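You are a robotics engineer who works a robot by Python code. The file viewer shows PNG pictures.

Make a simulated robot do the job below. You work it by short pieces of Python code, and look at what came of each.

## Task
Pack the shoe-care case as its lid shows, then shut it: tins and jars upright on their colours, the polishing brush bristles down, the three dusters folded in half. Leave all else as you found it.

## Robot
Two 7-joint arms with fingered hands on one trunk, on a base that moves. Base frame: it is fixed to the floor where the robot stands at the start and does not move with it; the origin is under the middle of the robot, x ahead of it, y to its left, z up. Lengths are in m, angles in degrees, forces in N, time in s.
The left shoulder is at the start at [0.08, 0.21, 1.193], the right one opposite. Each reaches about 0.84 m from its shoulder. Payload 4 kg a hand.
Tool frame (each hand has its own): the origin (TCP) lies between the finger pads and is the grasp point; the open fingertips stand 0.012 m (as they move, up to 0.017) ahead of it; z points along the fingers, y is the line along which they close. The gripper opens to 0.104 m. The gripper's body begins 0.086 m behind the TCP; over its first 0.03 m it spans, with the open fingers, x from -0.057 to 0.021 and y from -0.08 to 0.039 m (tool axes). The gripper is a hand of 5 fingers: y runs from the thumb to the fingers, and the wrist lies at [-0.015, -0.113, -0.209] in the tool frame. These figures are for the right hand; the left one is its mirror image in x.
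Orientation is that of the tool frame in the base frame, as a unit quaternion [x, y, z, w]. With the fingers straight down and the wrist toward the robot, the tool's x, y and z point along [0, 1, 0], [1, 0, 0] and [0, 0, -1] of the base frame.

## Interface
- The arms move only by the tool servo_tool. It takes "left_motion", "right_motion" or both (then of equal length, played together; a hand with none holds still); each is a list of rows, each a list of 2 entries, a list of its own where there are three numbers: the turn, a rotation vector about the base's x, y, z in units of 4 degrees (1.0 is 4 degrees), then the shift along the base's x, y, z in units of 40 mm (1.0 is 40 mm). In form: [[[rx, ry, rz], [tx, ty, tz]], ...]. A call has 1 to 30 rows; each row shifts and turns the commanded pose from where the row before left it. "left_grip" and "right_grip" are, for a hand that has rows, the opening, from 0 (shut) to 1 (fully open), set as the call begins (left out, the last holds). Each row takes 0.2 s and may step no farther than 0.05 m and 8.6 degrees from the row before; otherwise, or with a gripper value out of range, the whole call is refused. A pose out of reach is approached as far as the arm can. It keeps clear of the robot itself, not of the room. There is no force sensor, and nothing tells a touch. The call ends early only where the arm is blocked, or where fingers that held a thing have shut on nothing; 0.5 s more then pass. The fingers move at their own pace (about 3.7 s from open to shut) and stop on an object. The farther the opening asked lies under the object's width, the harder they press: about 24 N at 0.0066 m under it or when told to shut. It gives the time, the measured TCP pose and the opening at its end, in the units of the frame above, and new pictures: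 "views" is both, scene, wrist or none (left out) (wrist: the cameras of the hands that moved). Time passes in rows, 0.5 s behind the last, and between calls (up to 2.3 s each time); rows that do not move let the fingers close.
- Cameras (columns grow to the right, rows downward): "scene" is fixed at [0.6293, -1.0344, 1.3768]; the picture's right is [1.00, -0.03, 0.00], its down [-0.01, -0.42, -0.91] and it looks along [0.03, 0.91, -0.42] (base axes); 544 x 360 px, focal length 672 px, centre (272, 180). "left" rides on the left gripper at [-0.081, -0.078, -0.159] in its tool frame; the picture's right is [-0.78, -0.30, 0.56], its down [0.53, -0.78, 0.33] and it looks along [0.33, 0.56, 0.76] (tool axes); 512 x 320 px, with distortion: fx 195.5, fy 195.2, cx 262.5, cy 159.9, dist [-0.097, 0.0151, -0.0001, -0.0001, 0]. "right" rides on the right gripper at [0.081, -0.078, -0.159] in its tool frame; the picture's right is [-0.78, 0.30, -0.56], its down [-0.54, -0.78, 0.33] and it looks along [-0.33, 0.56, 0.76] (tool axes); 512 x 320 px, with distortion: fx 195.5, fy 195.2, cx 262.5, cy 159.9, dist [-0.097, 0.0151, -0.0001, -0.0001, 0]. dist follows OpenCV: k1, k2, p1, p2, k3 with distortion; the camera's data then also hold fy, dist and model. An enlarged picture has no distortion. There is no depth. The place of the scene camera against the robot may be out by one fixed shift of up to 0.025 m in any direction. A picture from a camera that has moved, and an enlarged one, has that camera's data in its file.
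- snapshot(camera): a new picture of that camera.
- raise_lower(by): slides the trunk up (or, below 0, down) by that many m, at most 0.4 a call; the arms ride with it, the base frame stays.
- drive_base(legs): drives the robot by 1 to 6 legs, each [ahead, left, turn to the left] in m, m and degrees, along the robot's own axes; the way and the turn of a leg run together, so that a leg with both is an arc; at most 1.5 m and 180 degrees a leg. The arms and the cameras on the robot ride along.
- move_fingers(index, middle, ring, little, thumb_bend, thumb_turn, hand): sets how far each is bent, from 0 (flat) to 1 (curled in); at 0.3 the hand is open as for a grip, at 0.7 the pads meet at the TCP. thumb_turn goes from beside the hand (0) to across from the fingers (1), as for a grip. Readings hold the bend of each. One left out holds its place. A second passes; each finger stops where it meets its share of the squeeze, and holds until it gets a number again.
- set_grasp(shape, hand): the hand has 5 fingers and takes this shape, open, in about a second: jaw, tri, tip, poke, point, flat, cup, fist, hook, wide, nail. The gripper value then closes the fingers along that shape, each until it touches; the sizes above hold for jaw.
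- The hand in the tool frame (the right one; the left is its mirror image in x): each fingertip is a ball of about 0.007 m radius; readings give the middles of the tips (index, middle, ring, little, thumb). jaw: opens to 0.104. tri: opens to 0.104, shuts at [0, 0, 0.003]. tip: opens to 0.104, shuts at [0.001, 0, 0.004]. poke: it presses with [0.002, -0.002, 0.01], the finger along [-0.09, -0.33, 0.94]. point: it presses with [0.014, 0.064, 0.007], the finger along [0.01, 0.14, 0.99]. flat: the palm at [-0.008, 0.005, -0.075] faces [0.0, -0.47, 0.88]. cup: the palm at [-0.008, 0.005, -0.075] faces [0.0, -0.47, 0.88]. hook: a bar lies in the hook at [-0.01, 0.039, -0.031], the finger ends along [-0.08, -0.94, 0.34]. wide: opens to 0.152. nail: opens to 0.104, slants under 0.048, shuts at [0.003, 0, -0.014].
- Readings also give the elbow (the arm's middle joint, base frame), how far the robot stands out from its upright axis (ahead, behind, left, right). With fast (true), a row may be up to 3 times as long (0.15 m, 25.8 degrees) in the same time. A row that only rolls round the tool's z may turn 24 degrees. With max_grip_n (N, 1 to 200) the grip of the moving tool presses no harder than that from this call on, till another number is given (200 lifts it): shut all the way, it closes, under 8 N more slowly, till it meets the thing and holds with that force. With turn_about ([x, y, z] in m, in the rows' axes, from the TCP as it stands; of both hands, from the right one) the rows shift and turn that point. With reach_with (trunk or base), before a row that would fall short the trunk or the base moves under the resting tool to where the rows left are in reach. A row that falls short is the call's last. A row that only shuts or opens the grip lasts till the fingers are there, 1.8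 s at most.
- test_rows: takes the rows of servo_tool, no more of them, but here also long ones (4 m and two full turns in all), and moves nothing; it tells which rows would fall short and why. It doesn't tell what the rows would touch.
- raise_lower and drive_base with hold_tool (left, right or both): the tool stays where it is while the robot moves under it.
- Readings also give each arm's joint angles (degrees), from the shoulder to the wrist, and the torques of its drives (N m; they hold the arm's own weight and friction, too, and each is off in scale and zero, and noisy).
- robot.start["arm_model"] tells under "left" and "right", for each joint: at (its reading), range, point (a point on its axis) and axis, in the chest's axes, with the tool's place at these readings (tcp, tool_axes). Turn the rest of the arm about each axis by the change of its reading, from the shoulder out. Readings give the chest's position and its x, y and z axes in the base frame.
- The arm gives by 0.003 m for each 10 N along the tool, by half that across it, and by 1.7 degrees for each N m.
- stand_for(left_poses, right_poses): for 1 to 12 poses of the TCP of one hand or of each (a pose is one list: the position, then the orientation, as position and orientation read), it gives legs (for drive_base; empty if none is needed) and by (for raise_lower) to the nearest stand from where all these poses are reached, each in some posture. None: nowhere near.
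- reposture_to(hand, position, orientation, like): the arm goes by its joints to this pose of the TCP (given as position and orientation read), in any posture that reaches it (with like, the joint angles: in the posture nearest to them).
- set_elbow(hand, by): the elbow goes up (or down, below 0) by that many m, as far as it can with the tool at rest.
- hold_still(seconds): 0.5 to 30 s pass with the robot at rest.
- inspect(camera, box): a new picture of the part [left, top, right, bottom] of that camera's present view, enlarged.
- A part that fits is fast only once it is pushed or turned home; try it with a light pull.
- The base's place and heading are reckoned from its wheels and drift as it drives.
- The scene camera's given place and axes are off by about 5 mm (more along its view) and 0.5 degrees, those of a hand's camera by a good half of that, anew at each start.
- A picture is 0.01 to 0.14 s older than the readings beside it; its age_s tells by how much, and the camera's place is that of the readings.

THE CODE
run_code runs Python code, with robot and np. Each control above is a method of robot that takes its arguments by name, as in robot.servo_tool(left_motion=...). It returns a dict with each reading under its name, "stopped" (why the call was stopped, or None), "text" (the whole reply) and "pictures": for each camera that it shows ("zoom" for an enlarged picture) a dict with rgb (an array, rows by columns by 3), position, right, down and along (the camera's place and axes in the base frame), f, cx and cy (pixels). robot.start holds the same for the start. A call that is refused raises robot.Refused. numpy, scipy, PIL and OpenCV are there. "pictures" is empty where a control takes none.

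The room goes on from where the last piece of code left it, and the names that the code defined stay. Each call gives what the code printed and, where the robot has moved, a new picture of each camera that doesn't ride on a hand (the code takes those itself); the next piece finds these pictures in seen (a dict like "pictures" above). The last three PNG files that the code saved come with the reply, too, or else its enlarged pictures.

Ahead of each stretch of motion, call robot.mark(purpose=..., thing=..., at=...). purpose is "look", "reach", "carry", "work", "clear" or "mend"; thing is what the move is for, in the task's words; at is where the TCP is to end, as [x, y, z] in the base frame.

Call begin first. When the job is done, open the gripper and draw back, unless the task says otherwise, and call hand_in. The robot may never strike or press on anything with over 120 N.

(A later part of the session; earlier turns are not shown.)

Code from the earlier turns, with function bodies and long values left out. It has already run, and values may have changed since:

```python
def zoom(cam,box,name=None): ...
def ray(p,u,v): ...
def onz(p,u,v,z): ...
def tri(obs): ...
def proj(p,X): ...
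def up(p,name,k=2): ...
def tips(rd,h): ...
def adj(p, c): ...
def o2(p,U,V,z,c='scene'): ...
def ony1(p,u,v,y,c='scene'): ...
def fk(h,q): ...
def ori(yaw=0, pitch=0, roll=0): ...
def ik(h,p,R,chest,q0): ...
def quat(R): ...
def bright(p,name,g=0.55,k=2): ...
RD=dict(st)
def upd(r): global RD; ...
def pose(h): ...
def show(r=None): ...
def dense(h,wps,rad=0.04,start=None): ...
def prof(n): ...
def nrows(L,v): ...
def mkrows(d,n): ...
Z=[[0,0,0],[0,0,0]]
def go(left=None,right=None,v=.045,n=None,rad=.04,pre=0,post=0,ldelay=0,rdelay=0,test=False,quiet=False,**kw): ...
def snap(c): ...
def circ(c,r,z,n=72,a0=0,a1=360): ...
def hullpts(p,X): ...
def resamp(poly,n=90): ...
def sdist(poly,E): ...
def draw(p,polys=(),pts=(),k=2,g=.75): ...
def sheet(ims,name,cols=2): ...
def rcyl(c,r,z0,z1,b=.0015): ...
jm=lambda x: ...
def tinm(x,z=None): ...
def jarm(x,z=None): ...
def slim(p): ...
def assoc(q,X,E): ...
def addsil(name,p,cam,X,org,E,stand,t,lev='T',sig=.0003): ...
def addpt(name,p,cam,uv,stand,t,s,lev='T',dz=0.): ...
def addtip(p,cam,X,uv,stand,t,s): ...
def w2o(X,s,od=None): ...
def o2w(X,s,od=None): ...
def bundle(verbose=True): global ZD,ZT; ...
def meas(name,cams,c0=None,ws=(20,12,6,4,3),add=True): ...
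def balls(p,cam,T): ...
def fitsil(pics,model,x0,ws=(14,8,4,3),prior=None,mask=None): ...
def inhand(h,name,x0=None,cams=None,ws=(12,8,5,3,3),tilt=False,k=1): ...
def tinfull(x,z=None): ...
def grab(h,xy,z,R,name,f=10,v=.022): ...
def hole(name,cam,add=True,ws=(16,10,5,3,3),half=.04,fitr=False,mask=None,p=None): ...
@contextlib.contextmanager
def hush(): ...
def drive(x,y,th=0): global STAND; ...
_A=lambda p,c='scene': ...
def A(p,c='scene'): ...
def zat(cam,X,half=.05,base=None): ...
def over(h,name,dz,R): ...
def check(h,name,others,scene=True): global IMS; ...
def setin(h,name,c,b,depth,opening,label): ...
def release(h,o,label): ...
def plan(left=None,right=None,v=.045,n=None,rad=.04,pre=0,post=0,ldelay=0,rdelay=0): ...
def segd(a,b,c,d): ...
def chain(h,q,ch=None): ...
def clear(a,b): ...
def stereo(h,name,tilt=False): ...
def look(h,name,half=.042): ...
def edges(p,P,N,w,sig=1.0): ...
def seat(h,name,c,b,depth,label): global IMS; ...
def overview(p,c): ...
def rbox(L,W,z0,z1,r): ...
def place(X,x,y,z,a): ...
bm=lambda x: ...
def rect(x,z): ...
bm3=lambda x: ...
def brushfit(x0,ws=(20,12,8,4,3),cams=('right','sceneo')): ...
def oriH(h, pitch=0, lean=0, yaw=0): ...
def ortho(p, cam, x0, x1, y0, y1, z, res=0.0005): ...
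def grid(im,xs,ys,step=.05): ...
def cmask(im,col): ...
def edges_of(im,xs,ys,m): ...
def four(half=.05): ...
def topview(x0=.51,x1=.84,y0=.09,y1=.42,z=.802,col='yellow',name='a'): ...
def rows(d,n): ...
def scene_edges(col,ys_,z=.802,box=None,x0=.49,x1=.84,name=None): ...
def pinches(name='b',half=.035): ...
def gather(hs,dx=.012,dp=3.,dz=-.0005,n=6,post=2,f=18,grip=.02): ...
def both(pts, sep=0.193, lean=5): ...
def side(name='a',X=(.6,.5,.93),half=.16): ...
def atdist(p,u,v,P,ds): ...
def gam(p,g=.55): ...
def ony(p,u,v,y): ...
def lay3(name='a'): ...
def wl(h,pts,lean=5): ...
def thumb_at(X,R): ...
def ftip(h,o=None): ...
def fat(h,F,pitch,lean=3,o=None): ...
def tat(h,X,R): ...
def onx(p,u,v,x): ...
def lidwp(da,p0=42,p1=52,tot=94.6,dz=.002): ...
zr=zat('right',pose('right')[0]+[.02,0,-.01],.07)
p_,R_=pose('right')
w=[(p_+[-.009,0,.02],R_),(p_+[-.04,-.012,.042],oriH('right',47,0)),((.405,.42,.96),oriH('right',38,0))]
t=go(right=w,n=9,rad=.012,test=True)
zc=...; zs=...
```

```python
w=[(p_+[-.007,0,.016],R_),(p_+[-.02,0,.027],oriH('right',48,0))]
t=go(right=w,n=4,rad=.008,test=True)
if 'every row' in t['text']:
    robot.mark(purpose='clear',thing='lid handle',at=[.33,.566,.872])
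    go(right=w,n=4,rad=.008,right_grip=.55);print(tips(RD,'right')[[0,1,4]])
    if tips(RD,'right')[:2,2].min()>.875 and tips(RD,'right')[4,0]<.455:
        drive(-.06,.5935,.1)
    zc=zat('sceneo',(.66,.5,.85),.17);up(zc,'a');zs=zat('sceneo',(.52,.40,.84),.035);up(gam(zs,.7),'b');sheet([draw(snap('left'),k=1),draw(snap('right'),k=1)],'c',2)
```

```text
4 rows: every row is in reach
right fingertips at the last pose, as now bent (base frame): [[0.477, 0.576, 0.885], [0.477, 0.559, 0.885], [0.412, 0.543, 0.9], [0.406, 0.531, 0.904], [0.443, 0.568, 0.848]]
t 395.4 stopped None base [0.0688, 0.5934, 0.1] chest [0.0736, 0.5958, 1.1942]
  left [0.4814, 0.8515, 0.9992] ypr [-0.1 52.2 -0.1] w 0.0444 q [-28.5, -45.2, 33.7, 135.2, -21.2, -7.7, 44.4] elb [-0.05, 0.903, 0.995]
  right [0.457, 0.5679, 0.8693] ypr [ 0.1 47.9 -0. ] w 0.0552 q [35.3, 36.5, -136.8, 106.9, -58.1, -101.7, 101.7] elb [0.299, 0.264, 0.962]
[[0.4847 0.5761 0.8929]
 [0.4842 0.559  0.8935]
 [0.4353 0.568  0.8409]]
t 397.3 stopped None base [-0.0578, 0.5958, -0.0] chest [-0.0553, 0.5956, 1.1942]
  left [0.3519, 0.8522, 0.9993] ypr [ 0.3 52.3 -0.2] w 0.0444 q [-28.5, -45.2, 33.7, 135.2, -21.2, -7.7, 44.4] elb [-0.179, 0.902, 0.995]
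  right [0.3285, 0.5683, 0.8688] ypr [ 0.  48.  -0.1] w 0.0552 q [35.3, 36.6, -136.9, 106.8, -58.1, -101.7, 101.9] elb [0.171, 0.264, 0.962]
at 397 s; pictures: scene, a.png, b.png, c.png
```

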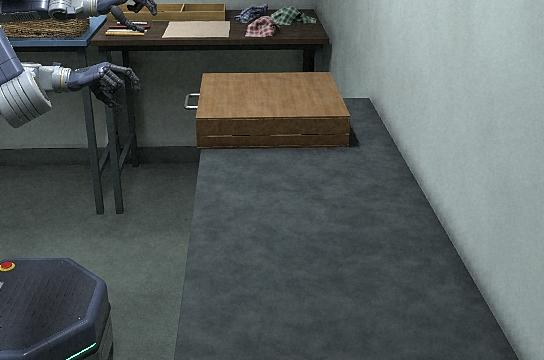

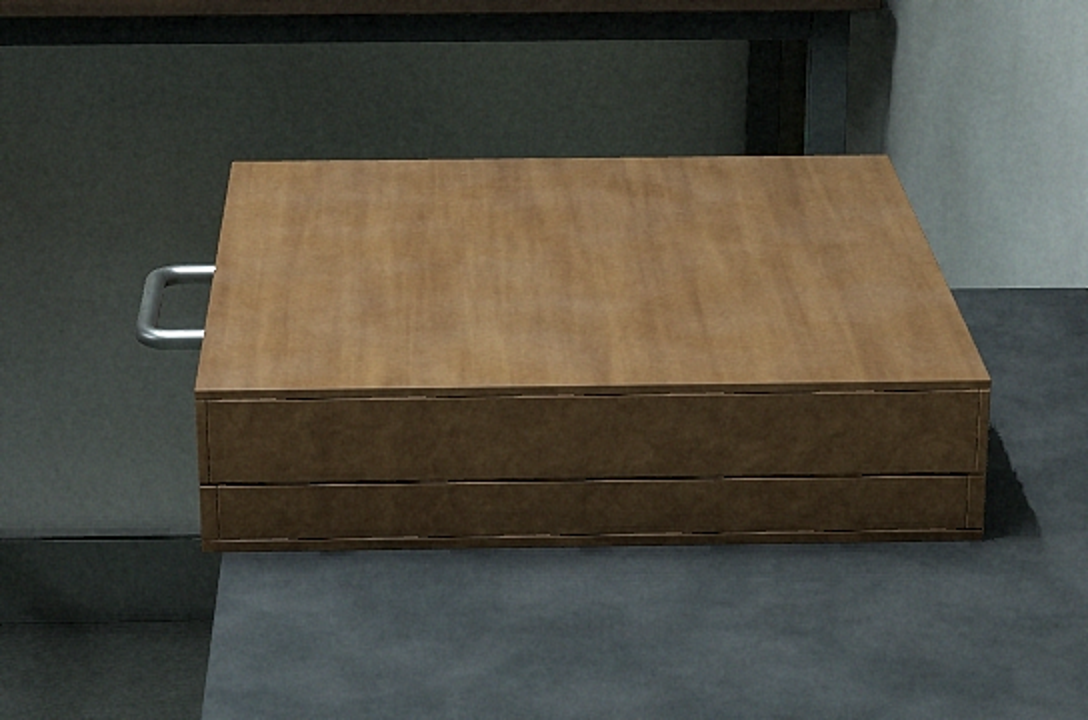

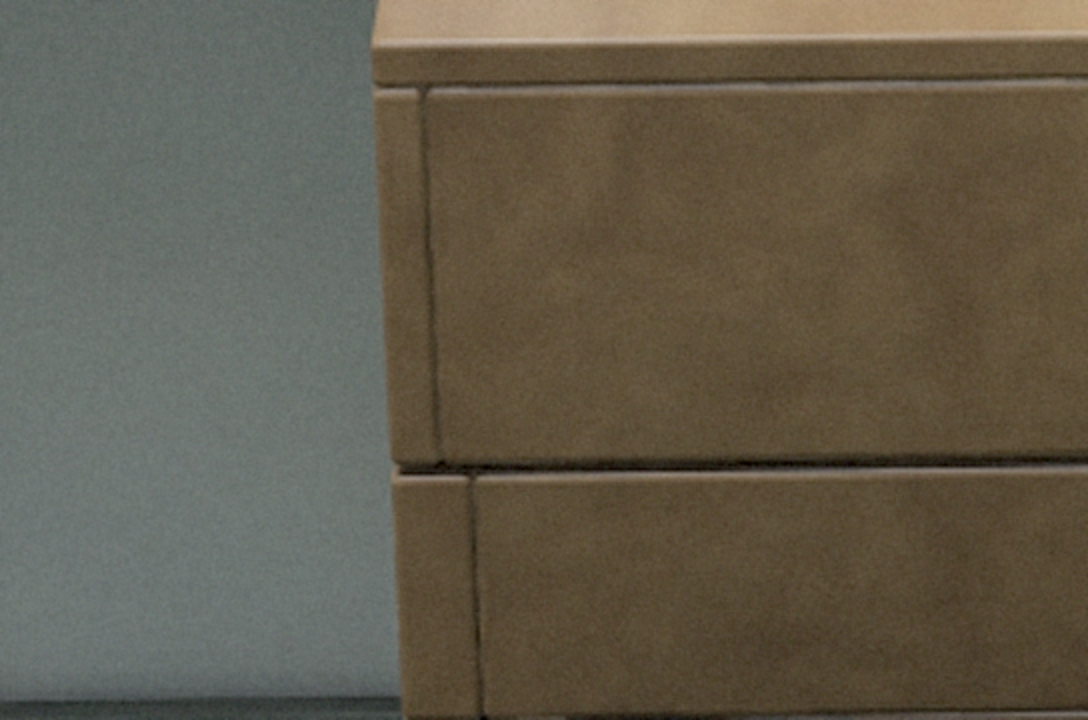

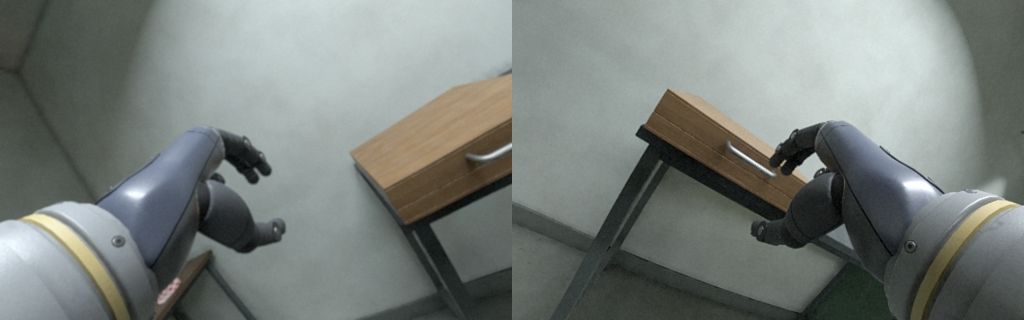

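Request:
hand_in()

```text
Handed in.
```

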